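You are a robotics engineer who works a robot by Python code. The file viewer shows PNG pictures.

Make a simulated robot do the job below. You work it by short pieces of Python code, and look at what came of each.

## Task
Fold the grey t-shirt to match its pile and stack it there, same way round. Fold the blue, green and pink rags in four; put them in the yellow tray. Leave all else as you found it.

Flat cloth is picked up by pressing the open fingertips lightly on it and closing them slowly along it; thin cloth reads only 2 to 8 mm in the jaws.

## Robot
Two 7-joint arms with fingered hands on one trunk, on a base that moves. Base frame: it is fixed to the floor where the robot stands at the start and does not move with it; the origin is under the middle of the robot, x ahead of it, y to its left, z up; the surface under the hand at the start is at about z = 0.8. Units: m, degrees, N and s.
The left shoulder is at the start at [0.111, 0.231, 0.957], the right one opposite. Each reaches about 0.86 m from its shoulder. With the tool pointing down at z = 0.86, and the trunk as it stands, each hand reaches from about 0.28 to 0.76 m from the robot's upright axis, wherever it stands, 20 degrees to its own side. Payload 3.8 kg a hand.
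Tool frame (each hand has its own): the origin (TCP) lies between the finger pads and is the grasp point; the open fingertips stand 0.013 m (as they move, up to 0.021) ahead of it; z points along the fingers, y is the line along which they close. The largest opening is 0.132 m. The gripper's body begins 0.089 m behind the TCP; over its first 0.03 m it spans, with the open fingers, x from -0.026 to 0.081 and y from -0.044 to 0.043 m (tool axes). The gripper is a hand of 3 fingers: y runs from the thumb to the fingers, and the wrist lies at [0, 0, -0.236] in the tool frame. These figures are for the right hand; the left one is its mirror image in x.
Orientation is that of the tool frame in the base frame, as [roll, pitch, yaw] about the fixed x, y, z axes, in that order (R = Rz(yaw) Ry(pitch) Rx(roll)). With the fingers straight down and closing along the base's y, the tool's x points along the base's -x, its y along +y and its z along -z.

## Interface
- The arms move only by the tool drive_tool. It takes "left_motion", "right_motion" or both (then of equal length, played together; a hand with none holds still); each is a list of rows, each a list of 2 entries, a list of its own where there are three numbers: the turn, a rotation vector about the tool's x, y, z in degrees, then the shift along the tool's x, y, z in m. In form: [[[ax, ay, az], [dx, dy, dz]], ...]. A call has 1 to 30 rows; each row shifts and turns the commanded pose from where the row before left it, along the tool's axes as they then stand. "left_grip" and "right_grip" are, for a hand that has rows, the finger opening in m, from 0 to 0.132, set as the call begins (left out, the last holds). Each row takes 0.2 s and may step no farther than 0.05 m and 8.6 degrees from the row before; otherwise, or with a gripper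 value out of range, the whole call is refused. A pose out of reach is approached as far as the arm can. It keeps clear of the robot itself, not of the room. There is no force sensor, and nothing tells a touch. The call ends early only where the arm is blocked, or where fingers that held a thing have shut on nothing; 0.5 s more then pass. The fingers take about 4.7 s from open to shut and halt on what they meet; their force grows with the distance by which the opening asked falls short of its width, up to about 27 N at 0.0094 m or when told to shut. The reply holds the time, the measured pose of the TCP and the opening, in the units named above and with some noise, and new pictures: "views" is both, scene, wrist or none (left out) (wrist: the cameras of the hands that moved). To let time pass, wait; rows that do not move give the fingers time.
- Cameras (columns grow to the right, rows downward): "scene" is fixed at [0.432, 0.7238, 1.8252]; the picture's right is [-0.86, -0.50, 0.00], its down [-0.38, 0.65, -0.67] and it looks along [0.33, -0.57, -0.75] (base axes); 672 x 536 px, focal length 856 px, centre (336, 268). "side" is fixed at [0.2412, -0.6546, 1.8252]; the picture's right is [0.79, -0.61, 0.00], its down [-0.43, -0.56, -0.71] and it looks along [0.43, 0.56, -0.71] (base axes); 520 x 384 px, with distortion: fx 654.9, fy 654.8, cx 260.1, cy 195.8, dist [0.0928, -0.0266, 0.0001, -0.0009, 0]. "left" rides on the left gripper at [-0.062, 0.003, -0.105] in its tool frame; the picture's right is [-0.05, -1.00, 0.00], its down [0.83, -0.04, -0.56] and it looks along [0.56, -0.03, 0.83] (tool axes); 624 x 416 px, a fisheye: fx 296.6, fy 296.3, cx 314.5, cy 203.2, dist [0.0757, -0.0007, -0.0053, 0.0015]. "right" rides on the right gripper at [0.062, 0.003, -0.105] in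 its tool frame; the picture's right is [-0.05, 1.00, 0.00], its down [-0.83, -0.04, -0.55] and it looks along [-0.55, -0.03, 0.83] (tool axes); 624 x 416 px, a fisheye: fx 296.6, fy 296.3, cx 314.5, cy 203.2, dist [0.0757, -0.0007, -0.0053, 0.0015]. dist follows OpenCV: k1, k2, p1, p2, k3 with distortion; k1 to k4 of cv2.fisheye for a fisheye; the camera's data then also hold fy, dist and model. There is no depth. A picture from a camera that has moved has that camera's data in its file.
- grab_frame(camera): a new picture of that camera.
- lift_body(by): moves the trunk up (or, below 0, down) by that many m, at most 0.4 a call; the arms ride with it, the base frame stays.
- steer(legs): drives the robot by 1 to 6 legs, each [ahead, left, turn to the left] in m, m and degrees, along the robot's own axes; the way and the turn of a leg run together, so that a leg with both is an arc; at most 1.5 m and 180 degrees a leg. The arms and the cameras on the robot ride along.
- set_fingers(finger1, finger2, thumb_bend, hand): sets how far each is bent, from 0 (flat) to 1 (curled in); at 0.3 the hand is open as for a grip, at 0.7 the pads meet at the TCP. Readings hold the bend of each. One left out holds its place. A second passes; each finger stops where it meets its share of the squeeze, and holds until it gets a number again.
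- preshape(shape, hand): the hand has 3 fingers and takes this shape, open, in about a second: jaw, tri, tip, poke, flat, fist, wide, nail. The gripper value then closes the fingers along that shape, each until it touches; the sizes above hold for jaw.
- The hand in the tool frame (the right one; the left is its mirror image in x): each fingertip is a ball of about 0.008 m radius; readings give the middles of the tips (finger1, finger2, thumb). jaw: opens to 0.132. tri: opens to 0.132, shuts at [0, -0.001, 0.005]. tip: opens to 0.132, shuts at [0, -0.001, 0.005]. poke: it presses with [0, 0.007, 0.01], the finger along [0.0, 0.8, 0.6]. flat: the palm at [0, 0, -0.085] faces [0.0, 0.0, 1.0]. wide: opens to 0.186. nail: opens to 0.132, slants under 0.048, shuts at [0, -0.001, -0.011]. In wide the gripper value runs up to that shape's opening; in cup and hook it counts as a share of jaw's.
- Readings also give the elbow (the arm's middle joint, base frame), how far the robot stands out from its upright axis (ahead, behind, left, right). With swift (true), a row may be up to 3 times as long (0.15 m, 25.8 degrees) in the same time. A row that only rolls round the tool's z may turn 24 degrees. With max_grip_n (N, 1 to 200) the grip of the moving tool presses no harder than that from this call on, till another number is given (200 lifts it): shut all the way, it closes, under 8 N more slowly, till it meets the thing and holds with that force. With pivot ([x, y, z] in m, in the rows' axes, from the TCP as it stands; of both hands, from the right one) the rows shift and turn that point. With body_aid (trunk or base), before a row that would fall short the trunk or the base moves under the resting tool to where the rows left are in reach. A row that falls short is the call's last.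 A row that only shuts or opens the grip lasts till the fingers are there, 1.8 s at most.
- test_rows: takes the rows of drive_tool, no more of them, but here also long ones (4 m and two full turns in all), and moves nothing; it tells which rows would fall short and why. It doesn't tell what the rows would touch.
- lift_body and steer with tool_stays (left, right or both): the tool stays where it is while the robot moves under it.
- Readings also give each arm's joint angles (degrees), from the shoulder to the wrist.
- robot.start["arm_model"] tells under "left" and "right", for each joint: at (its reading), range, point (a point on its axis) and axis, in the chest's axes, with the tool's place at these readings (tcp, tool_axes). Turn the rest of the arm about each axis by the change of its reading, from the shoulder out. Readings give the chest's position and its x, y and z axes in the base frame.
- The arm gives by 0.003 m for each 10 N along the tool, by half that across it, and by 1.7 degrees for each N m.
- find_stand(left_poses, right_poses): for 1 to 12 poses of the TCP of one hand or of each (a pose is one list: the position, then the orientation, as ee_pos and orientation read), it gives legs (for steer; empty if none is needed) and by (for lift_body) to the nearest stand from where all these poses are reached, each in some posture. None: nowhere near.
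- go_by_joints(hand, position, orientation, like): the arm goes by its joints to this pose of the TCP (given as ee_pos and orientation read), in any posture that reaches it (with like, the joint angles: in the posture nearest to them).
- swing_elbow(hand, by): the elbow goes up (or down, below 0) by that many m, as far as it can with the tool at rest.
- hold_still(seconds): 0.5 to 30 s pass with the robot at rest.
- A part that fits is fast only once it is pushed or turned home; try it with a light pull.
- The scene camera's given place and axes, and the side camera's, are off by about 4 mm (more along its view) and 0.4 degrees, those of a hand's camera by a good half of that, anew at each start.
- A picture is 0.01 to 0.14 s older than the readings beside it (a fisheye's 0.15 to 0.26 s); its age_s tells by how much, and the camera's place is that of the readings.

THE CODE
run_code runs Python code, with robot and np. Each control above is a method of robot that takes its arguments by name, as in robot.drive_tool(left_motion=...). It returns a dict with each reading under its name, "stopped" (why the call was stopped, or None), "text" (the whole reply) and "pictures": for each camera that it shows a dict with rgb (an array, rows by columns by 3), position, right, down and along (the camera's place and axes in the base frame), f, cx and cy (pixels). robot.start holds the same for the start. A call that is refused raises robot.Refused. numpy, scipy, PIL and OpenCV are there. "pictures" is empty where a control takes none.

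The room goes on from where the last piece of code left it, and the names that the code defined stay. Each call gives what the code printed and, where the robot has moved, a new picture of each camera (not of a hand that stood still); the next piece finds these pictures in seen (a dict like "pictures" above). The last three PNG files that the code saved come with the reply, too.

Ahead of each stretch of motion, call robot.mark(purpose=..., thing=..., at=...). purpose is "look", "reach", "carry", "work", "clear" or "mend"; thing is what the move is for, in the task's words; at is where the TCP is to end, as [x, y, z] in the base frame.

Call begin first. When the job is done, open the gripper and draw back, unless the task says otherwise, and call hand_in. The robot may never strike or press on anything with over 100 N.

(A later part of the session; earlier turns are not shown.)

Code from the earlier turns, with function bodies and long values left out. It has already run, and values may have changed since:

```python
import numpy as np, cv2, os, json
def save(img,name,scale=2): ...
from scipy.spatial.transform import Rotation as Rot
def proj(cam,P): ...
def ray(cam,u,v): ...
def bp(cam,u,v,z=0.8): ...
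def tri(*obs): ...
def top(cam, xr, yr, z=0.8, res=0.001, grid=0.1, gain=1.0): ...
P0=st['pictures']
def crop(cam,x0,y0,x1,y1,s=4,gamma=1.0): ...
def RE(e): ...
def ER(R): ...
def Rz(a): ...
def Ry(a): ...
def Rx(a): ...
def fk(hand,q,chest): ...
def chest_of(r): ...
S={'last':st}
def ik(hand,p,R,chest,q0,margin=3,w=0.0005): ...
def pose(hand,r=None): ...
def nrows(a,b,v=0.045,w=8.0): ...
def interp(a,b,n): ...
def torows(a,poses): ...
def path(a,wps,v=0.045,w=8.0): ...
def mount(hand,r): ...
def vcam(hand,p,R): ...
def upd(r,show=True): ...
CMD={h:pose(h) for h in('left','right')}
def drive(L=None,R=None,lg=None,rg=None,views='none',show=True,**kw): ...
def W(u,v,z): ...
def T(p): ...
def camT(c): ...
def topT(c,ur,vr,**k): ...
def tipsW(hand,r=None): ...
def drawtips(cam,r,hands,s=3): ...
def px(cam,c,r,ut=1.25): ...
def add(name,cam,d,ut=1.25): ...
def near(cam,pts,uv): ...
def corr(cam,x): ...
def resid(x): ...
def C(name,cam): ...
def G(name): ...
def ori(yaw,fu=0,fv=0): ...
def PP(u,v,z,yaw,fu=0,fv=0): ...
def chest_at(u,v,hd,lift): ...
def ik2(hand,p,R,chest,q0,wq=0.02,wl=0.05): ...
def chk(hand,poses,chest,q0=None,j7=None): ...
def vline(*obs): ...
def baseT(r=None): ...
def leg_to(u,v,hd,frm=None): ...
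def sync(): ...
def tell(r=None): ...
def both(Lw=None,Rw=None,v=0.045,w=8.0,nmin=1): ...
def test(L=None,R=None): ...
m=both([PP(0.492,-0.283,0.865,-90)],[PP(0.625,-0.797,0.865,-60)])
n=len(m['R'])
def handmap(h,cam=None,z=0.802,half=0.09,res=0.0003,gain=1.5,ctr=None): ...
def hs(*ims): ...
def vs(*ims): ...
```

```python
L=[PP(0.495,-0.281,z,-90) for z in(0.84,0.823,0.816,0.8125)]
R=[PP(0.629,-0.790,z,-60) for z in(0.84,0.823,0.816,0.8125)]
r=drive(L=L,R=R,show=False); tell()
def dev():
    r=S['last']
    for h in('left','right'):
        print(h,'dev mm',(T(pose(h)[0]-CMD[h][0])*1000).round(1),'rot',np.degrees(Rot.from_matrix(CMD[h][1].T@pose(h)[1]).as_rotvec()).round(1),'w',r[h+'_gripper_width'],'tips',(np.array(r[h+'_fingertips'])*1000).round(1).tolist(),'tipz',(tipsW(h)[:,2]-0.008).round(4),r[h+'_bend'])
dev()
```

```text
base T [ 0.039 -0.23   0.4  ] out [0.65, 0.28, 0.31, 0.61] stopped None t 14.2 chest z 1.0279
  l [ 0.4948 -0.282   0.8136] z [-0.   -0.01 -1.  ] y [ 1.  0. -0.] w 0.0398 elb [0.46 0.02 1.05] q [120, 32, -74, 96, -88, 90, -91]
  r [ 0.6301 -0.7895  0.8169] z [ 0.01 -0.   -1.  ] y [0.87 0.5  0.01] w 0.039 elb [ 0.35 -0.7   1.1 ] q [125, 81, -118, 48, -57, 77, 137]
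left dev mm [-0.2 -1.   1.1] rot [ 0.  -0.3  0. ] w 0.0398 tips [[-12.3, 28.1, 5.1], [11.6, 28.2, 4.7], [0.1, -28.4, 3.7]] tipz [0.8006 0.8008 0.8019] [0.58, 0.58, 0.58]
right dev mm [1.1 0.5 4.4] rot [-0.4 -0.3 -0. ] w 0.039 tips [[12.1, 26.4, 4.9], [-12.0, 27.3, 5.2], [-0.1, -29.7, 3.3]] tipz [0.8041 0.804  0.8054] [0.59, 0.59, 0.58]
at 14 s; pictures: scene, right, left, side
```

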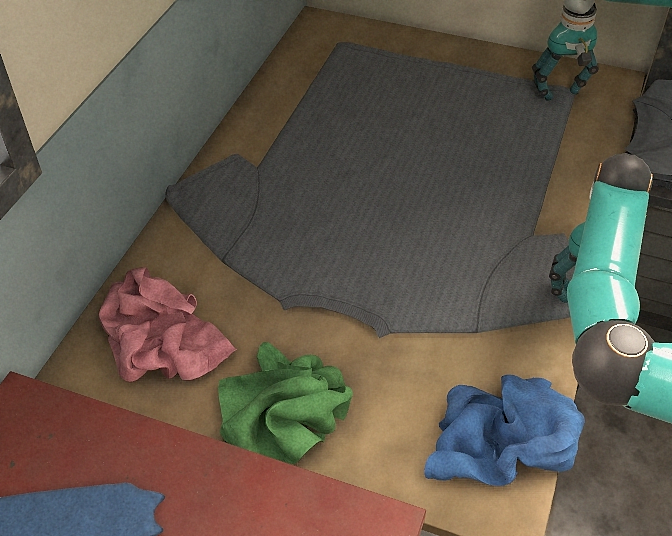

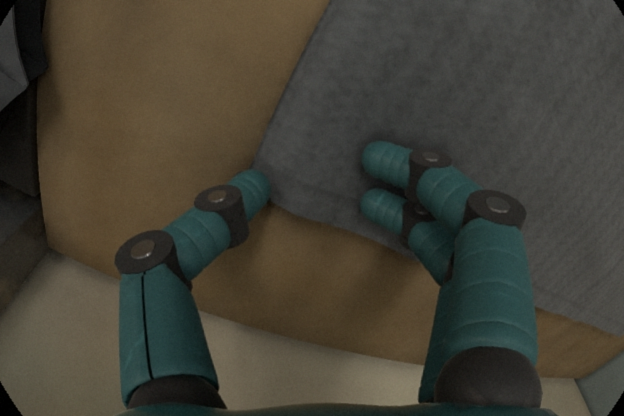

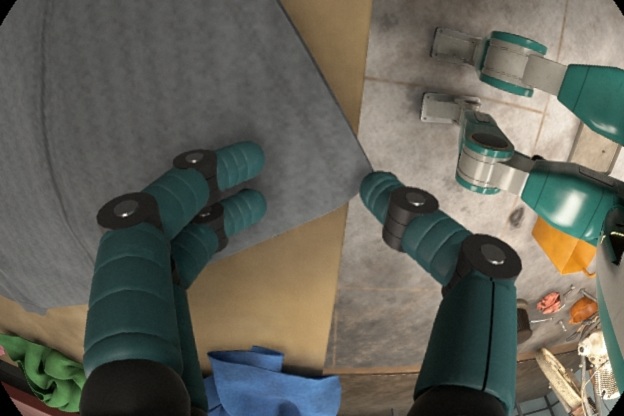

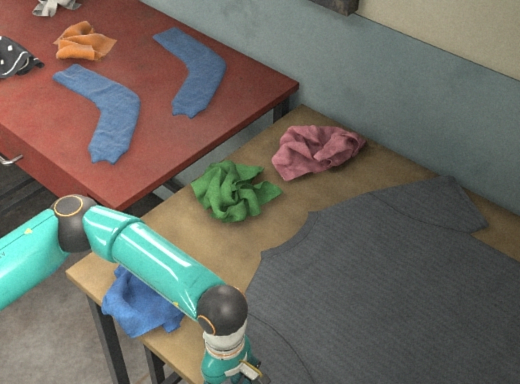

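```python
r=drive(L=[PP(0.495,-0.281,0.8095,-90)],R=[PP(0.629,-0.790,0.8142,-60)],show=False); dev()
if (pose('left')[0]-CMD['left'][0])[2]>0.0018:
    r=drive(L=[CMD['left']],R=[CMD['right']],lg=0.0,rg=0.0,show=False); dev(); print(r['stopped'],r['clock'])
```

```text
left dev mm [-0.2 -1.   1.9] rot [-0.1 -0.3 -0. ] w 0.0403 tips [[-12.3, 28.1, 5.1], [11.6, 28.2, 4.7], [0.1, -28.4, 3.7]] tipz [0.7984 0.7987 0.7996] [0.58, 0.58, 0.58]
right dev mm [0.9 0.4 2.9] rot [-0.4 -0.3 -0. ] w 0.0395 tips [[12.1, 26.4, 4.9], [-12.0, 27.3, 5.2], [-0.1, -29.7, 3.3]] tipz [0.8043 0.8042 0.8056] [0.58, 0.58, 0.58]
left dev mm [ 0.4 -1.1  2.9] rot [-0.1 -0.4 -0. ] w 0.0 tips [[-11.4, 5.1, 5.7], [12.1, 5.2, 6.2], [-0.4, -5.9, 4.6]] tipz [0.7988 0.7981 0.7998] [0.71, 0.71, 0.7]
right dev mm [1.8 1.  3.1] rot [-0.2 -0.2 -0.1] w 0.0 tips [[11.9, 9.0, 4.6], [-13.1, 9.8, 5.6], [-0.2, -6.9, 3.3]] tipz [0.8047 0.8038 0.806 ] [0.7, 0.69, 0.7]
None 17.6
at 18 s; pictures: scene, right, left, side
```

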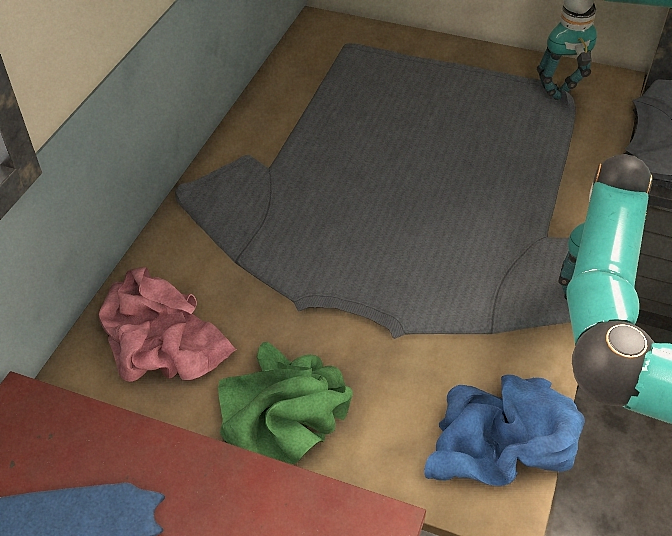

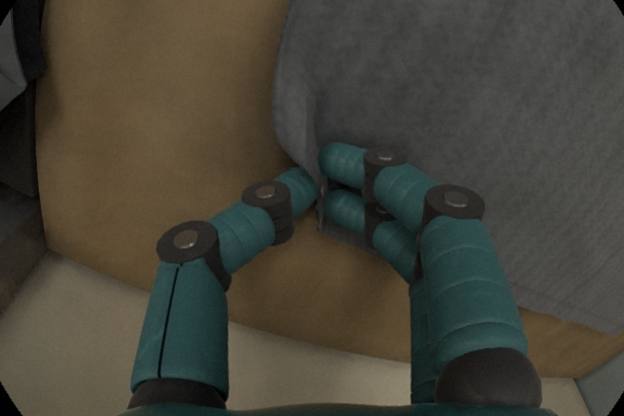

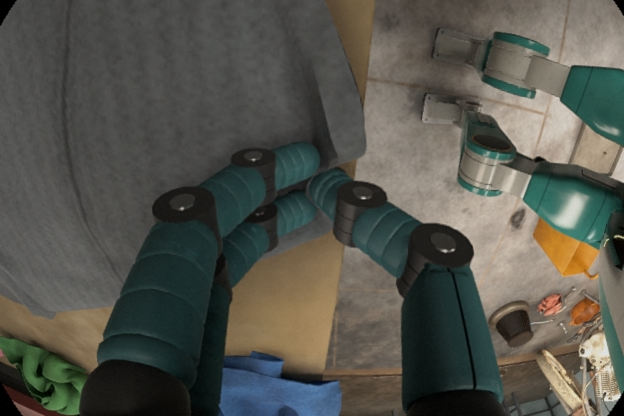

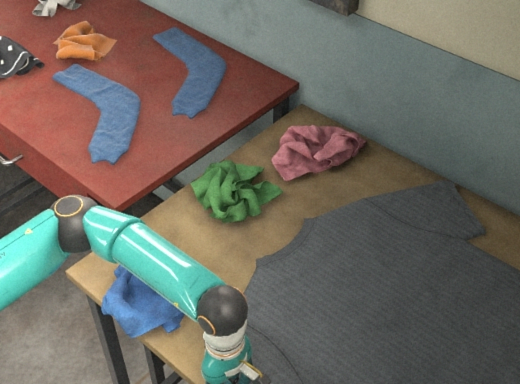

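```python
save(hs(crop(seen['left'],220,90,420,290,3.5,0.7),crop(seen['right'],220,90,420,290,3.5,0.5)),'a.png',1)
print(S['last']['text'])
```

```text
clock: 17.6
left_ee_pos: [0.5358, -0.1946, 0.8124]
left_orientation: [179.9, 0.4, 99.7]
left_gripper_width: 0.0
left_shape: jaw
left_bend: [0.71, 0.71, 0.7]
left_fingertips: [[-0.0114, 0.0051, 0.0057], [0.0121, 0.0052, 0.0062], [-0.0004, -0.0059, 0.0046]]
left_joint angles: [119.8, 32.6, -74.5, 95.6, -88.1, 90.2, -91.2]
left_elbow: [0.4501, 0.0931, 1.0449]
right_ee_pos: [0.7547, -0.6714, 0.8173]
right_orientation: [179.8, 0.2, 129.8]
right_gripper_width: 0.0
right_shape: jaw
right_bend: [0.7, 0.69, 0.7]
right_fingertips: [[0.0119, 0.009, 0.0046], [-0.0131, 0.0098, 0.0056], [-0.0002, -0.0069, 0.0033]]
right_joint angles: [124.9, 80.6, -117.8, 47.8, -57.2, 77.5, 136.9]
right_elbow: [0.462, -0.63, 1.0999]
left joints allow a turn about the tool's z of: [80.0, -260.0]
right joints allow a turn about the tool's z of: [40.0, -310.0]
trunk travel left (down, up): [-0.327, 0.154]
robot x, y, heading: [0.0775, -0.2196, 10.1]
stands out: [0.64, 0.28, 0.31, 0.61]
chest position: [0.1269, -0.2084, 1.0278]
chest axes: [[0.8464, 0.1507, -0.5108], [-0.1756, 0.9845, -0.0006], [0.5028, 0.0902, 0.8597]]
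at 18 s; pictures: a.png
```

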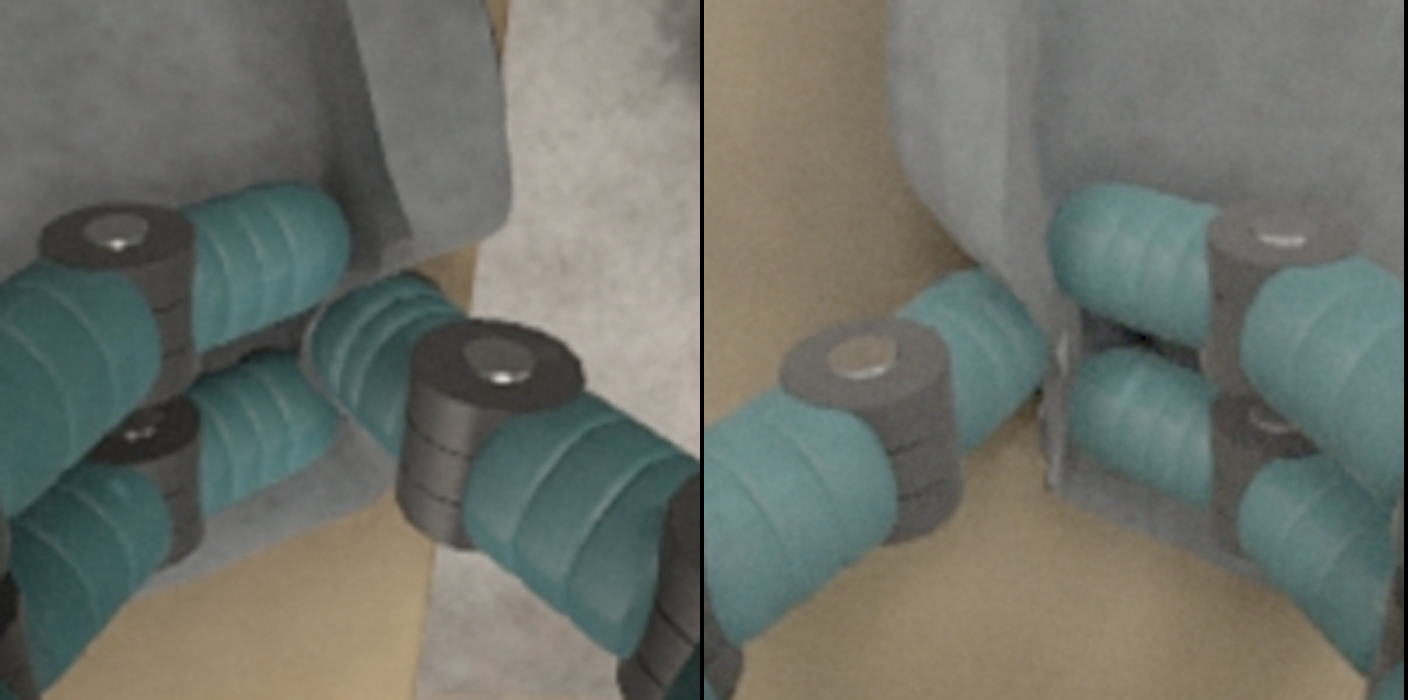

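```python
robot.mark(purpose='work',thing='grey t-shirt (draw it nearer and fold the near side in)',at=W(0.63,-0.81,0.83).round(3).tolist())
m=both([PP(0.493,-0.281,0.83,-90),PP(0.46,-0.286,0.865,-90)],[PP(0.627,-0.790,0.835,-60),PP(0.594,-0.795,0.87,-60)],v=0.02)
r=drive(**m,show=False); dev(); tell()
```

```text
left dev mm [-0.2 -1.2  0.8] rot [-0.  -0.3  0. ] w 0.0 tips [[-11.4, 5.1, 5.7], [12.1, 5.2, 6.2], [-0.4, -5.9, 4.6]] tipz [0.8522 0.8515 0.8532] [0.71, 0.71, 0.7]
right dev mm [-0.1 -0.5 -0.6] rot [ 0.1 -0.2 -0.1] w 0.0 tips [[11.9, 9.0, 4.6], [-13.1, 9.8, 5.6], [-0.2, -6.9, 3.3]] tipz [0.8567 0.8558 0.8581] [0.7, 0.69, 0.7]
base T [ 0.039 -0.23   0.4  ] out [0.6, 0.28, 0.31, 0.61] stopped None t 19.1 chest z 1.0276
  l [ 0.4598 -0.2872  0.8658] z [ 0.   -0.01 -1.  ] y [1. 0. 0.] w 0.0 elb [0.46 0.01 1.07] q [124, 33, -70, 101, -83, 94, -85]
  r [ 0.5939 -0.7955  0.8694] z [ 0. -0. -1.] y [ 0.87  0.5  -0.  ] w 0.0 elb [ 0.3  -0.72  1.13] q [135, 90, -118, 59, -64, 83, 141]
at 19 s; pictures: scene, right, left, side
```

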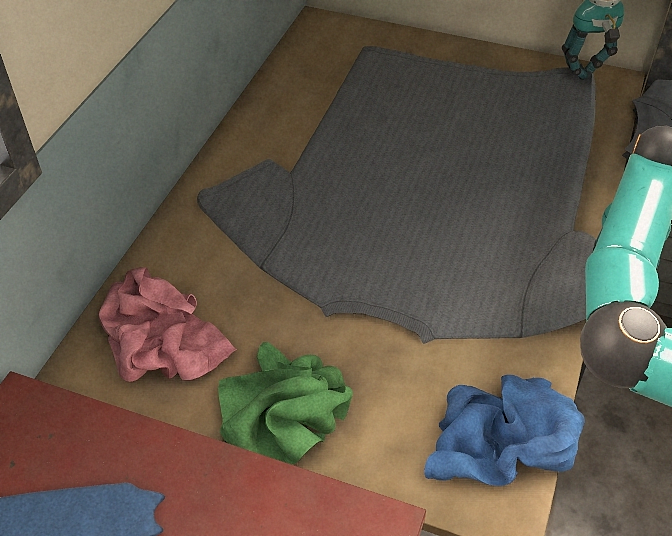

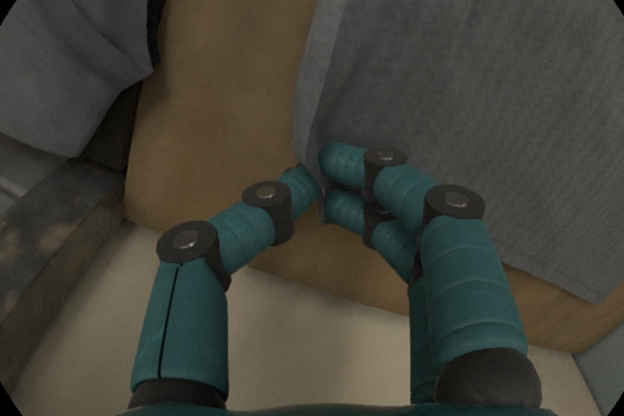

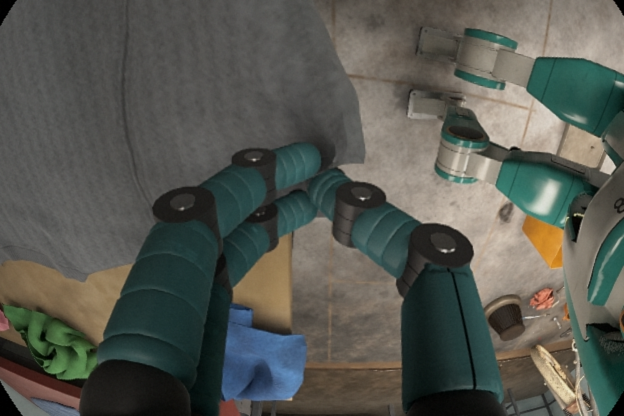

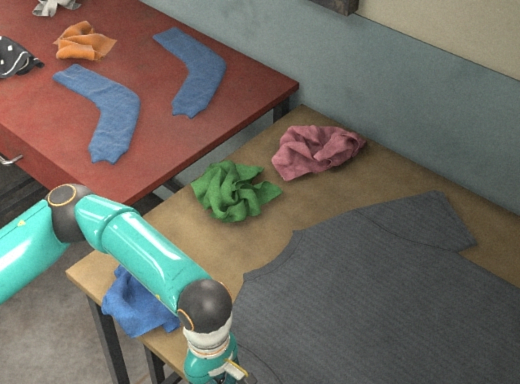

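```python
def sc(u,v,z=0.803): return T(bp(C('scene',P0['scene']),u,v,z)).round(3)
def sd(u,v,z=0.803): return T(bp(C('side',P0['side']),u,v,z)).round(3)
print('far hem',sc(364,46),'armpit',sc(290,172),'collar',sc(325,317),sc(425,343))
m=both([PP(0.355,-0.300,0.915,-90)],[PP(0.485,-0.808,0.915,-60,0,-8)],v=0.025)
if test(**m): r=drive(**m,show=False); dev(); tell()
def stop(name='a.png',ur=(0.38,1.25),vr=(-0.95,0.2),cam='scene',z=0.803,res=0.0009,gain=1.4,pic=None):
    im=topT(C(cam,pic) if pic else G(cam),ur,vr,z=z,res=res,gain=gain,grid=0.05)
    if name: save(im,name,1)
    return im
stop();
```

```text
far hem [ 1.04  -0.818  0.803] armpit [ 1.035 -0.402  0.803] collar [ 0.858 -0.116  0.803] [ 0.701 -0.121  0.803]
every row is in reach
left dev mm [ 0.2 -0.9  1.1] rot [ 0.1 -0.3 -0.1] w 0.0 tips [[-11.4, 5.1, 5.7], [12.1, 5.2, 6.2], [-0.4, -5.9, 4.6]] tipz [0.9025 0.9018 0.9035] [0.71, 0.71, 0.7]
right dev mm [-0.4  0.  -0.3] rot [-0.2 -0.2 -0.1] w 0.0 tips [[11.9, 9.0, 4.6], [-13.1, 9.8, 5.6], [-0.2, -6.9, 3.3]] tipz [0.9001 0.9021 0.9039] [0.7, 0.69, 0.7]
base T [ 0.039 -0.23   0.4  ] out [0.5, 0.28, 0.3, 0.62] stopped None t 21.2 chest z 1.0276
  l [ 0.3552 -0.3009  0.9161] z [-0.   -0.01 -1.  ] y [ 1.  0. -0.] w 0.0 elb [ 0.45 -0.02  1.11] q [131, 29, -65, 113, -74, 96, -66]
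  r [ 0.4846 -0.808   0.9147] z [ 0.01 -0.14 -0.99] y [ 0.86  0.5  -0.07] w 0.0 elb [ 0.19 -0.77  1.11] q [148, 113, -112, 90, -86, 96, 154]
at 21 s; pictures: scene, right, left, side, a.png
```

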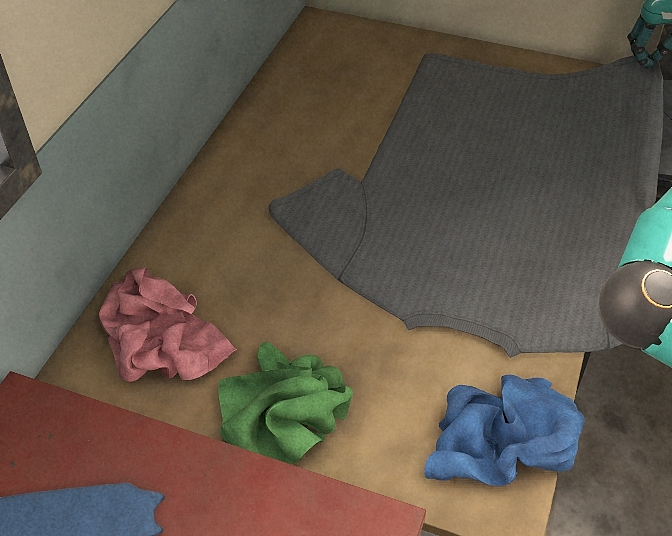

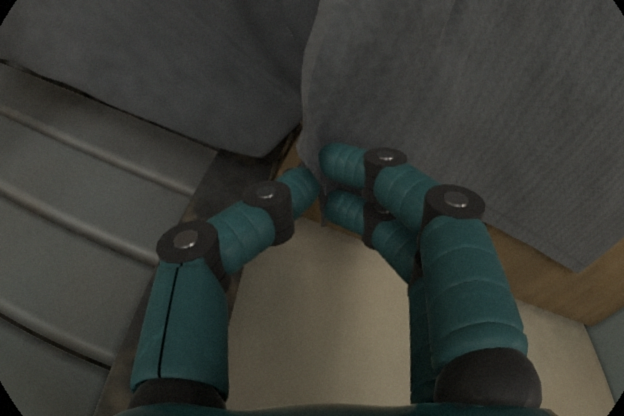

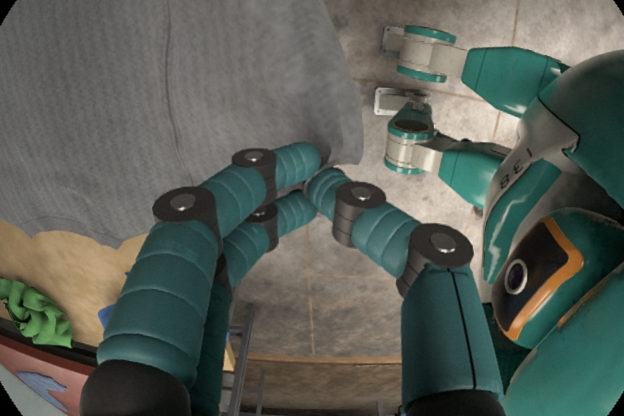

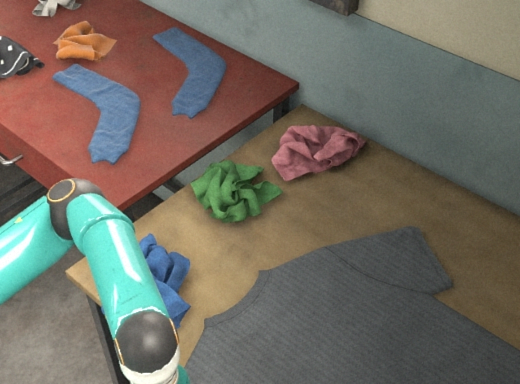

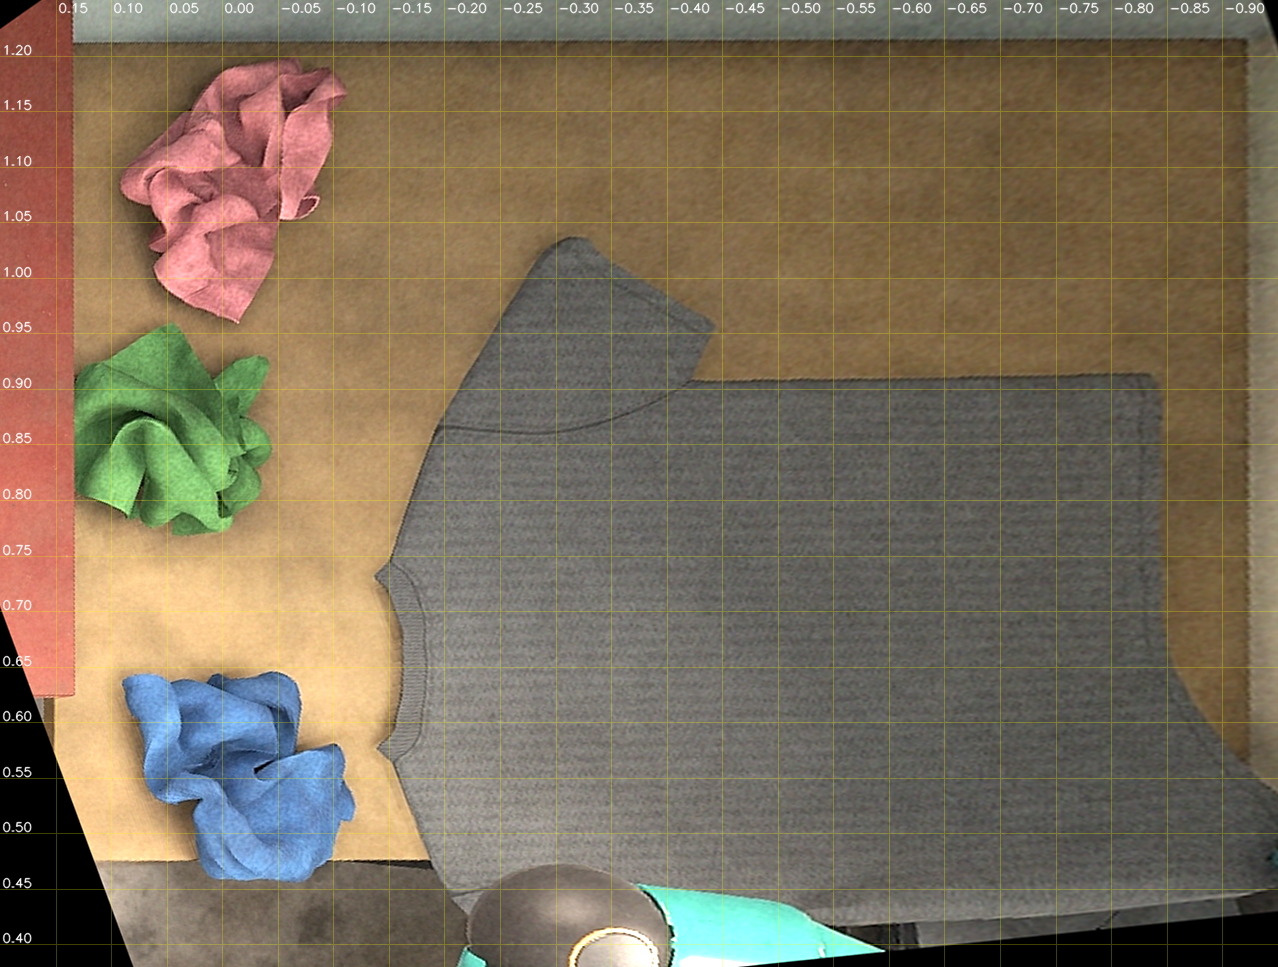

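```python
def smooth(keys,n):
    """keys: rows (u,v,z,yaw,fu,fv) -> n poses along a spline, even in the key index"""
    from scipy.interpolate import PchipInterpolator, CubicSpline
    K=np.array(keys,float); f=PchipInterpolator(np.linspace(0,1,len(K)),K)
    return [PP(*f(t)) for t in np.linspace(0,1,n+1)[1:]]
L=smooth([(0.355,-0.300,0.915,-90,0,0),(0.43,-0.303,0.965,-90,4,0),(0.52,-0.306,0.975,-90,9,0),(0.61,-0.308,0.945,-90,13,0),(0.675,-0.309,0.89,-90,15,0),(0.705,-0.309,0.838,-90,15,0)],18)
R=smooth([(0.485,-0.808,0.915,-60,0,-8),(0.505,-0.808,0.912,-62,0,-7),(0.528,-0.807,0.90,-65,0,-5),(0.553,-0.806,0.88,-68,0,-3),(0.573,-0.805,0.857,-70,0,-1),(0.585,-0.805,0.835,-70,0,0)],18)
if test(L,R): r=drive(L=L,R=R,show=False); dev(); tell()
stop();
```

```text
every row is in reach
left dev mm [-0.2 -1.2 -0.2] rot [-0.1 -0.2 -0.1] w 0.0 tips [[-11.4, 5.1, 5.7], [12.1, 5.2, 6.2], [-0.4, -5.9, 4.6]] tipz [0.8257 0.8251 0.8238] [0.71, 0.71, 0.7]
right dev mm [ 0.  -0.5 -0.6] rot [-0.1 -0.4 -0.1] w 0.0 tips [[11.9, 9.0, 4.6], [-13.1, 9.8, 5.6], [-0.2, -6.9, 3.3]] tipz [0.8217 0.8209 0.8231] [0.7, 0.69, 0.7]
base T [ 0.039 -0.23   0.4  ] out [0.7, 0.28, 0.31, 0.62] stopped None t 26.1 chest z 1.027
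  l [ 0.7048 -0.3102  0.8378] z [ 0.26 -0.   -0.97] y [0.97 0.   0.26] w 0.0 elb [ 0.45 -0.09  1.06] q [127, 16, -79, 43, -96, 82, -125]
  r [ 0.585  -0.8055  0.8344] z [ 0.   -0.01 -1.  ] y [0.94 0.34 0.  ] w 0.0 elb [ 0.3  -0.73  1.12] q [131, 92, -118, 61, -64, 78, 151]
at 26 s; pictures: scene, right, left, side, a.png
```

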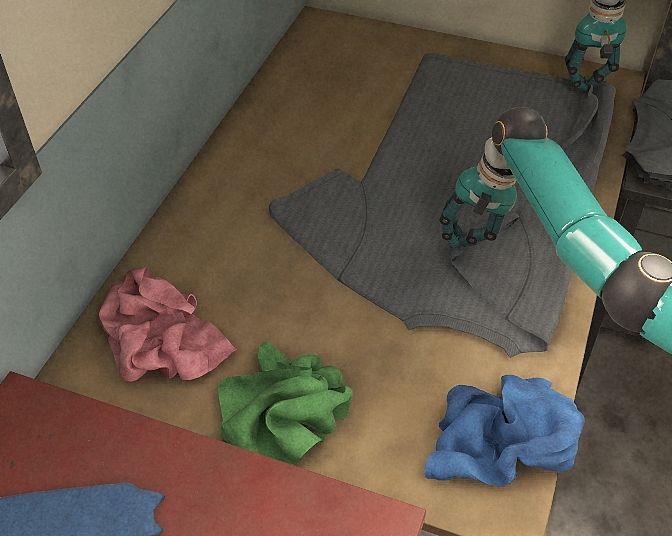

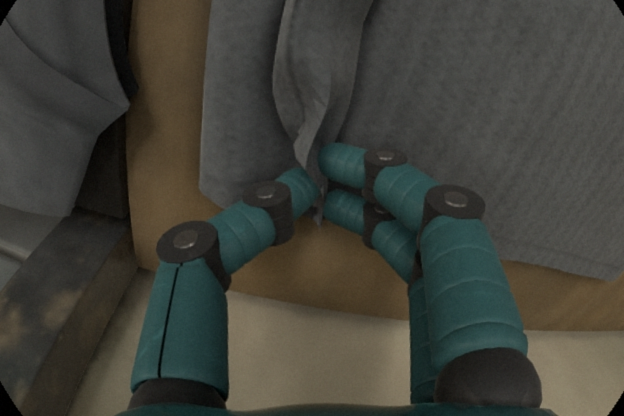

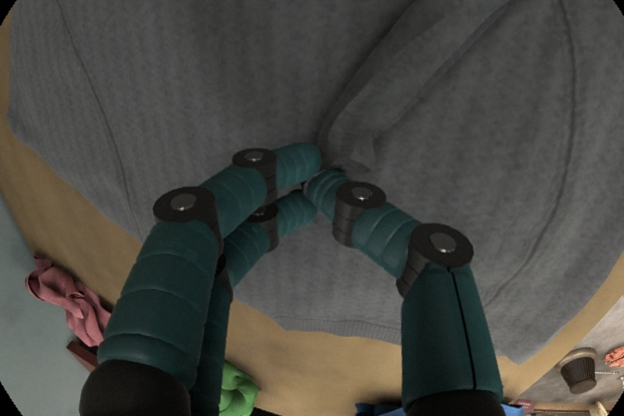

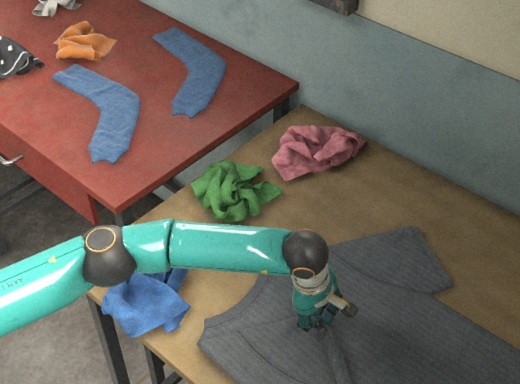

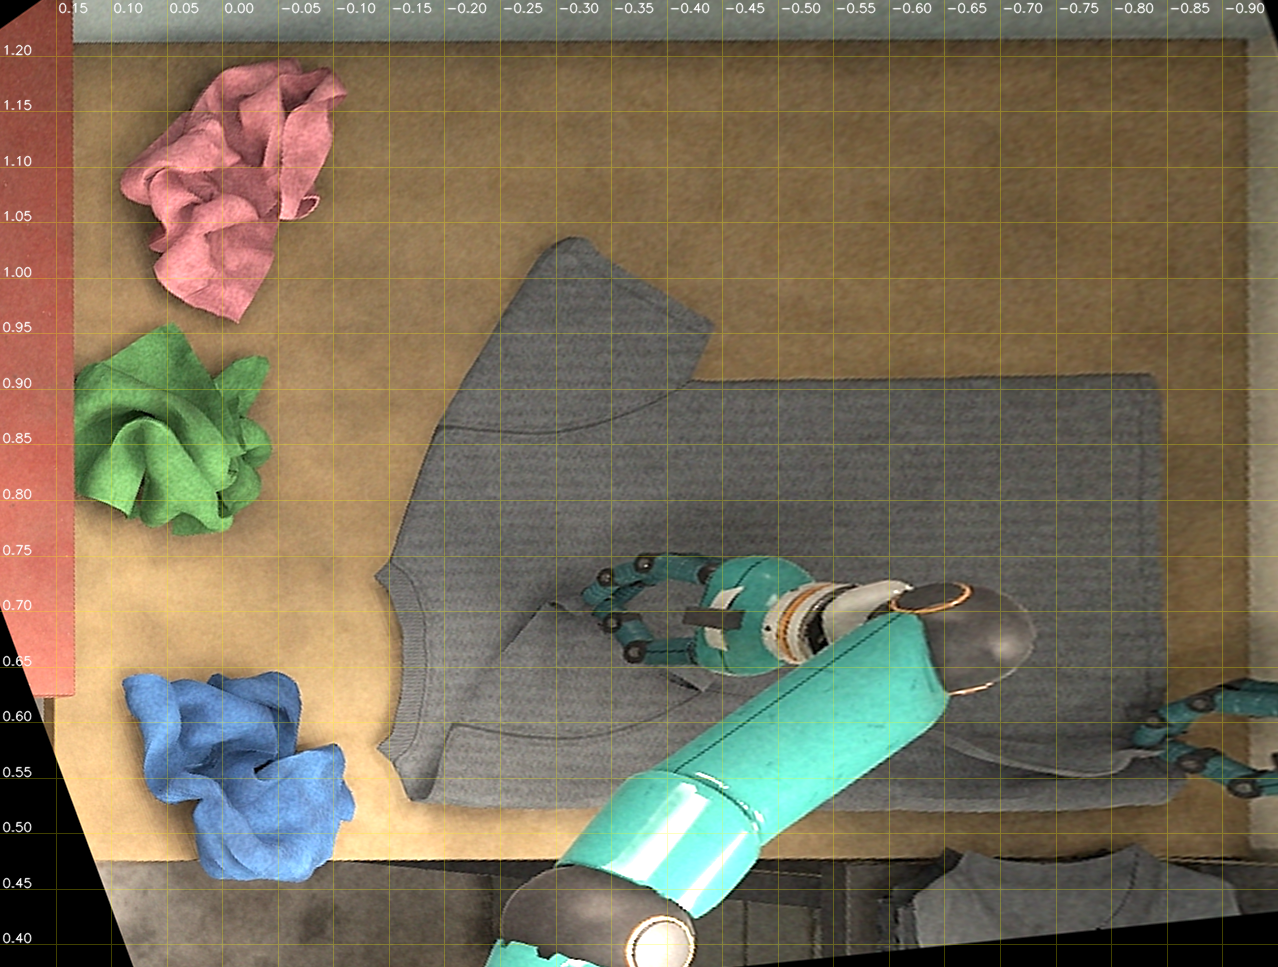

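```python
robot.mark(purpose='clear',thing='grey t-shirt (near flap)',at=W(0.64,-0.80,0.86).round(3).tolist())
r=drive(L=[CMD['left']],R=[CMD['right']],lg=0.035,rg=0.035,show=False); dev()
save(hs(crop(seen['scene'],400,180,560,360,4,0.7),crop(seen['scene'],520,40,650,220,4,0.7)),'b.png',1)
p=robot.grab_frame(camera='scene')['pictures']['scene']
save(hs(crop(p,400,180,560,360,4,0.7),crop(p,520,40,650,220,4,0.7)),'c.png',1)
```

```text
left dev mm [ 0.1 -0.9  0.2] rot [-0.1 -0.2 -0.1] w 0.035 tips [[-12.0, 26.1, 6.8], [12.5, 26.3, 4.4], [-0.2, -26.6, 4.0]] tipz [0.8305 0.8328 0.8194] [0.59, 0.59, 0.59]
right dev mm [ 0.1 -0.3 -0.7] rot [-0.1  0.1 -0.1] w 0.034 tips [[11.5, 25.9, 6.0], [-12.4, 26.0, 4.6], [-0.4, -27.3, 4.9]] tipz [0.8204 0.8217 0.8214] [0.59, 0.59, 0.6]
at 28 s; pictures: scene, right, left, side, b.png, c.png
```

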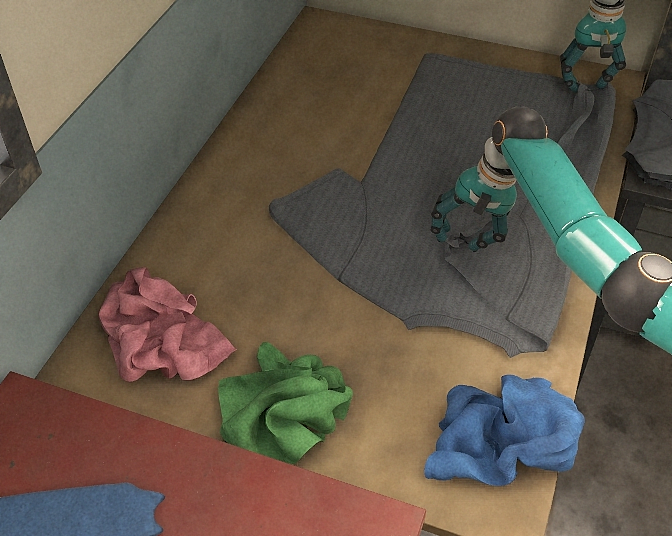

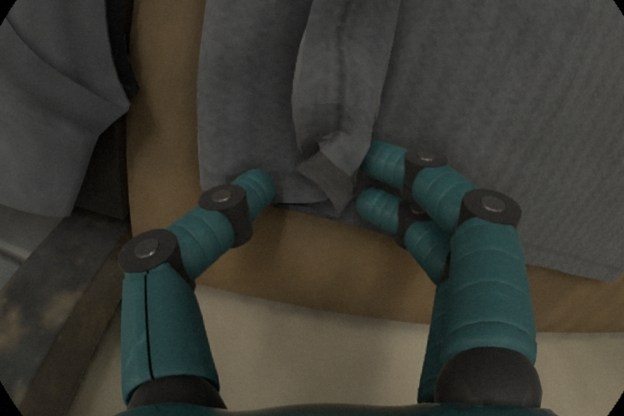

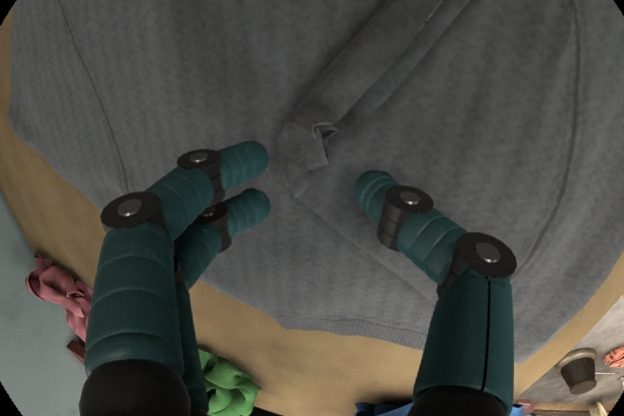

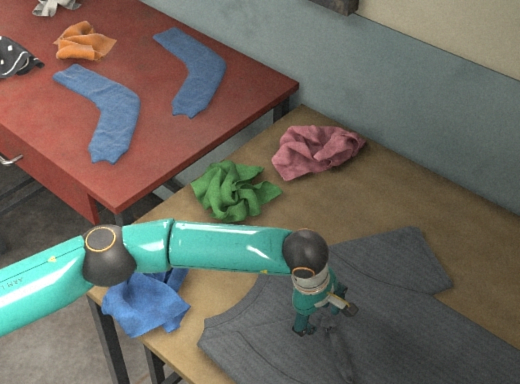

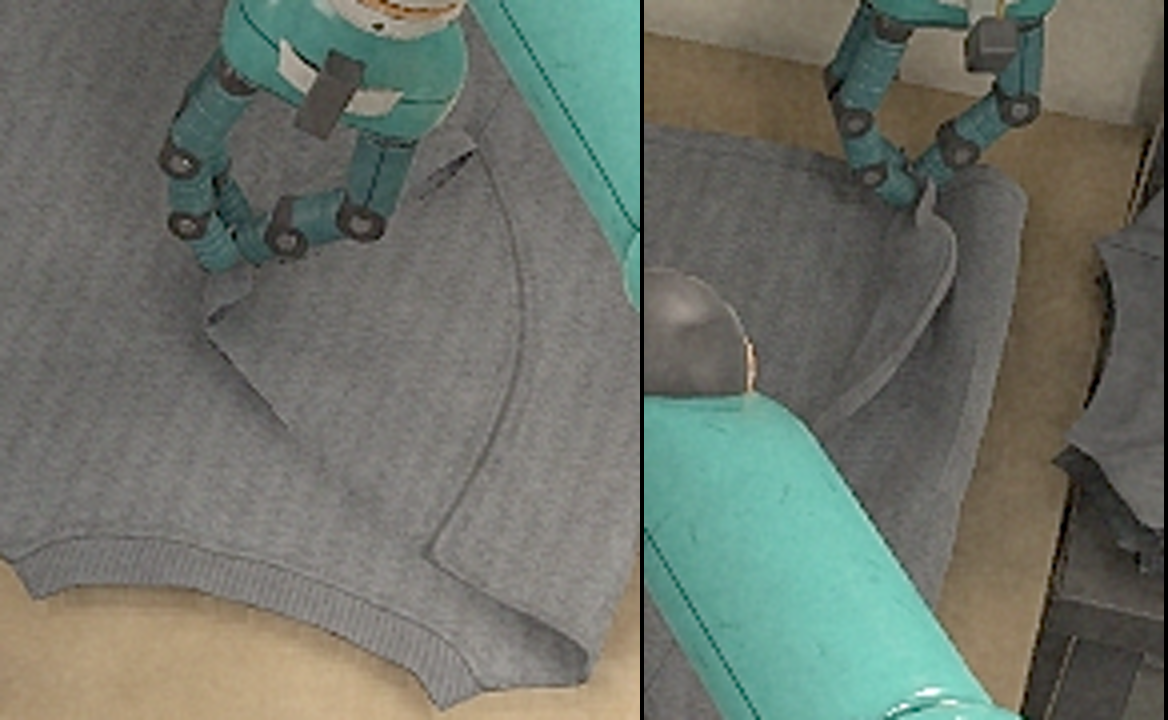

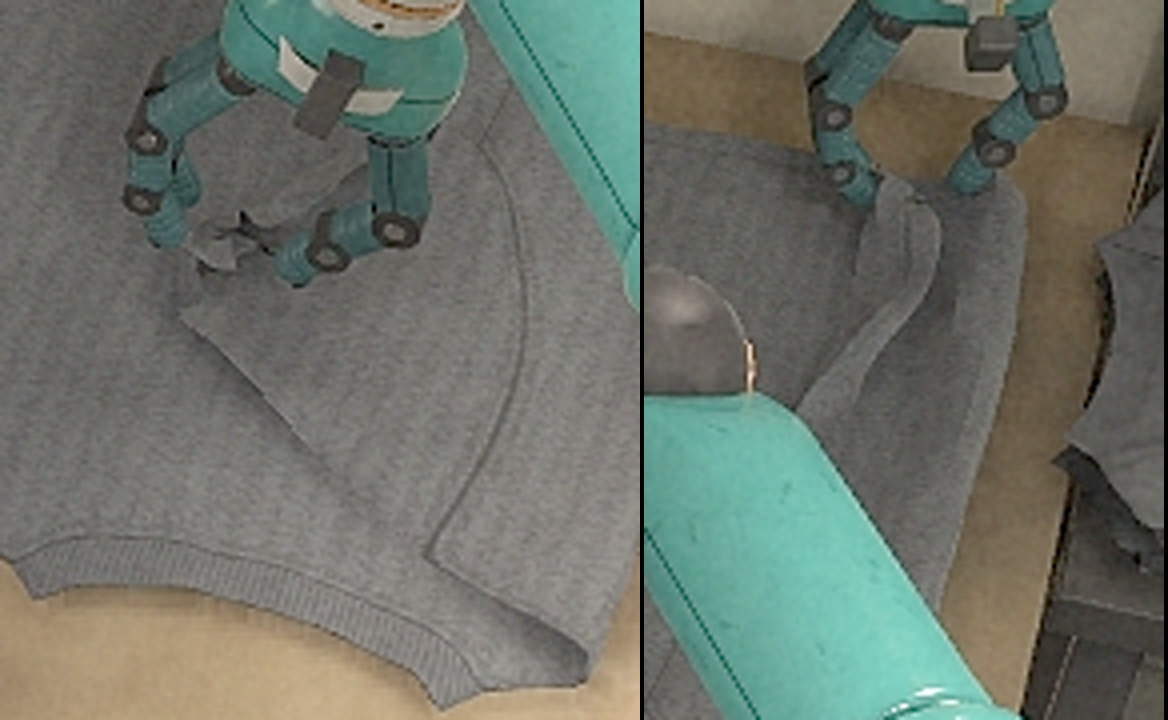

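```python
L=smooth([(0.705,-0.309,0.838,-90,15,0),(0.73,-0.320,0.834,-90,19,0),(0.765,-0.330,0.837,-90,24,0),(0.795,-0.335,0.842,-90,28,0)],7)
R=smooth([(0.585,-0.805,0.835,-70,0,0),(0.61,-0.793,0.829,-76,2,0),(0.645,-0.788,0.829,-80,6,0),(0.685,-0.788,0.833,-80,12,0)],7)
if test(L,R): r=drive(L=L,R=R,show=False); dev(); tell()
p=robot.grab_frame(camera='scene')['pictures']['scene']
save(hs(crop(p,370,170,560,360,4,0.7),crop(p,490,40,650,220,4,0.7)),'c.png',1)
```

```text
left hand would fall short: row 4, 5, 6, 7 (row 4: the arm is stretched; short by 0.004 m and 0.0 degrees; no clear posture reaches the last pose from here; it does with the base 0.1 m ahead and 0.0 to the left; it does with the tool turned by [5.0, -30.0, 0.0] degrees about the base axes; with body_aid the robot looks for a place from which the rows are in reach)
at 28 s; pictures: scene, side, c.png
```

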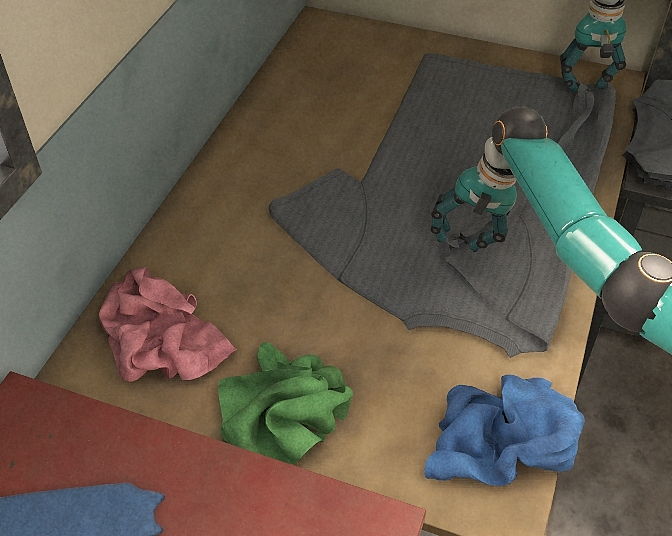

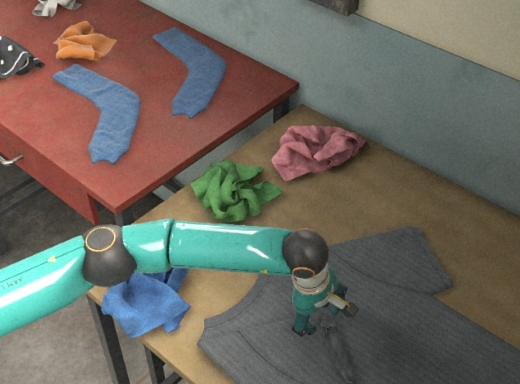

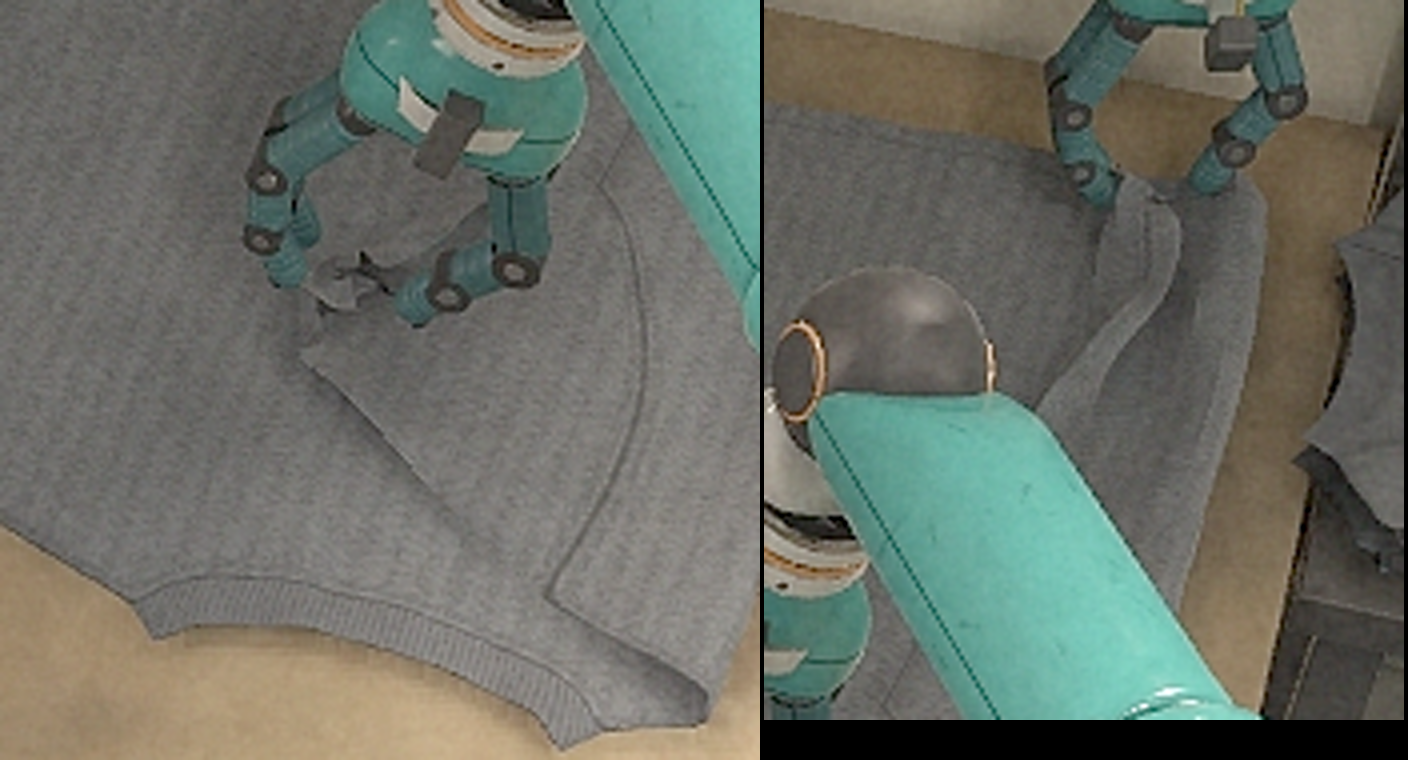

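```python
def lowest(hand,poses,zb):
    """shift poses in z so that the lowest fingertip's underside is at zb (list or number)"""
    tips=np.array(S['last'][hand+'_fingertips']); zb=np.broadcast_to(zb,len(poses)); out=[]
    for (p,R),z in zip(poses,zb):
        out.append((np.array([p[0],p[1],z+0.008-(tips@R.T)[:,2].min()]),R))
    return out
L=smooth([(0.705,-0.309,0.838,-90,15,0),(0.73,-0.320,0.834,-90,22,-6),(0.765,-0.330,0.837,-90,29,-12),(0.795,-0.335,0.842,-90,35,-16)],7)
L=lowest('left',L,[0.815,0.813,0.813,0.813,0.813,0.814,0.818])
R=lowest('right',R,[0.818,0.816,0.815,0.815,0.815,0.815,0.818])
if test(L,R): r=drive(L=L,R=R,show=False); dev(); tell()
p=robot.grab_frame(camera='scene')['pictures']['scene']
save(hs(crop(p,370,170,560,360,4,0.7),crop(p,490,40,650,220,4,0.7)),'c.png',1)
```

```text
every row is in reach
left dev mm [ 0.4 -1.5  0.7] rot [-0.1 -0.1 -0.2] w 0.0345 tips [[-12.0, 26.1, 6.8], [12.5, 26.3, 4.4], [-0.2, -26.6, 4.0]] tipz [0.8494 0.845  0.8187] [0.59, 0.59, 0.6]
right dev mm [ 0.6  0.2 -0.3] rot [-0.1 -0.2  0.2] w 0.034 tips [[11.5, 25.9, 6.0], [-12.4, 26.0, 4.6], [-0.4, -27.3, 4.9]] tipz [0.8271 0.8294 0.8177] [0.59, 0.59, 0.6]
base T [ 0.039 -0.23   0.4  ] out [0.8, 0.28, 0.31, 0.61] stopped None t 29.5 chest z 1.0269
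  l [ 0.7954 -0.3365  0.8448] z [ 0.57 -0.26 -0.78] y [0.82 0.09 0.57] w 0.0345 elb [ 0.45 -0.06  1.04] q [122, 19, -79, 44, -107, 55, -122]
  r [ 0.6856 -0.7878  0.8361] z [ 0.21 -0.   -0.98] y [0.96 0.17 0.21] w 0.034 elb [ 0.35 -0.7   1.1 ] q [124, 80, -113, 45, -57, 69, 156]
at 30 s; pictures: scene, right, left, side, c.png
```

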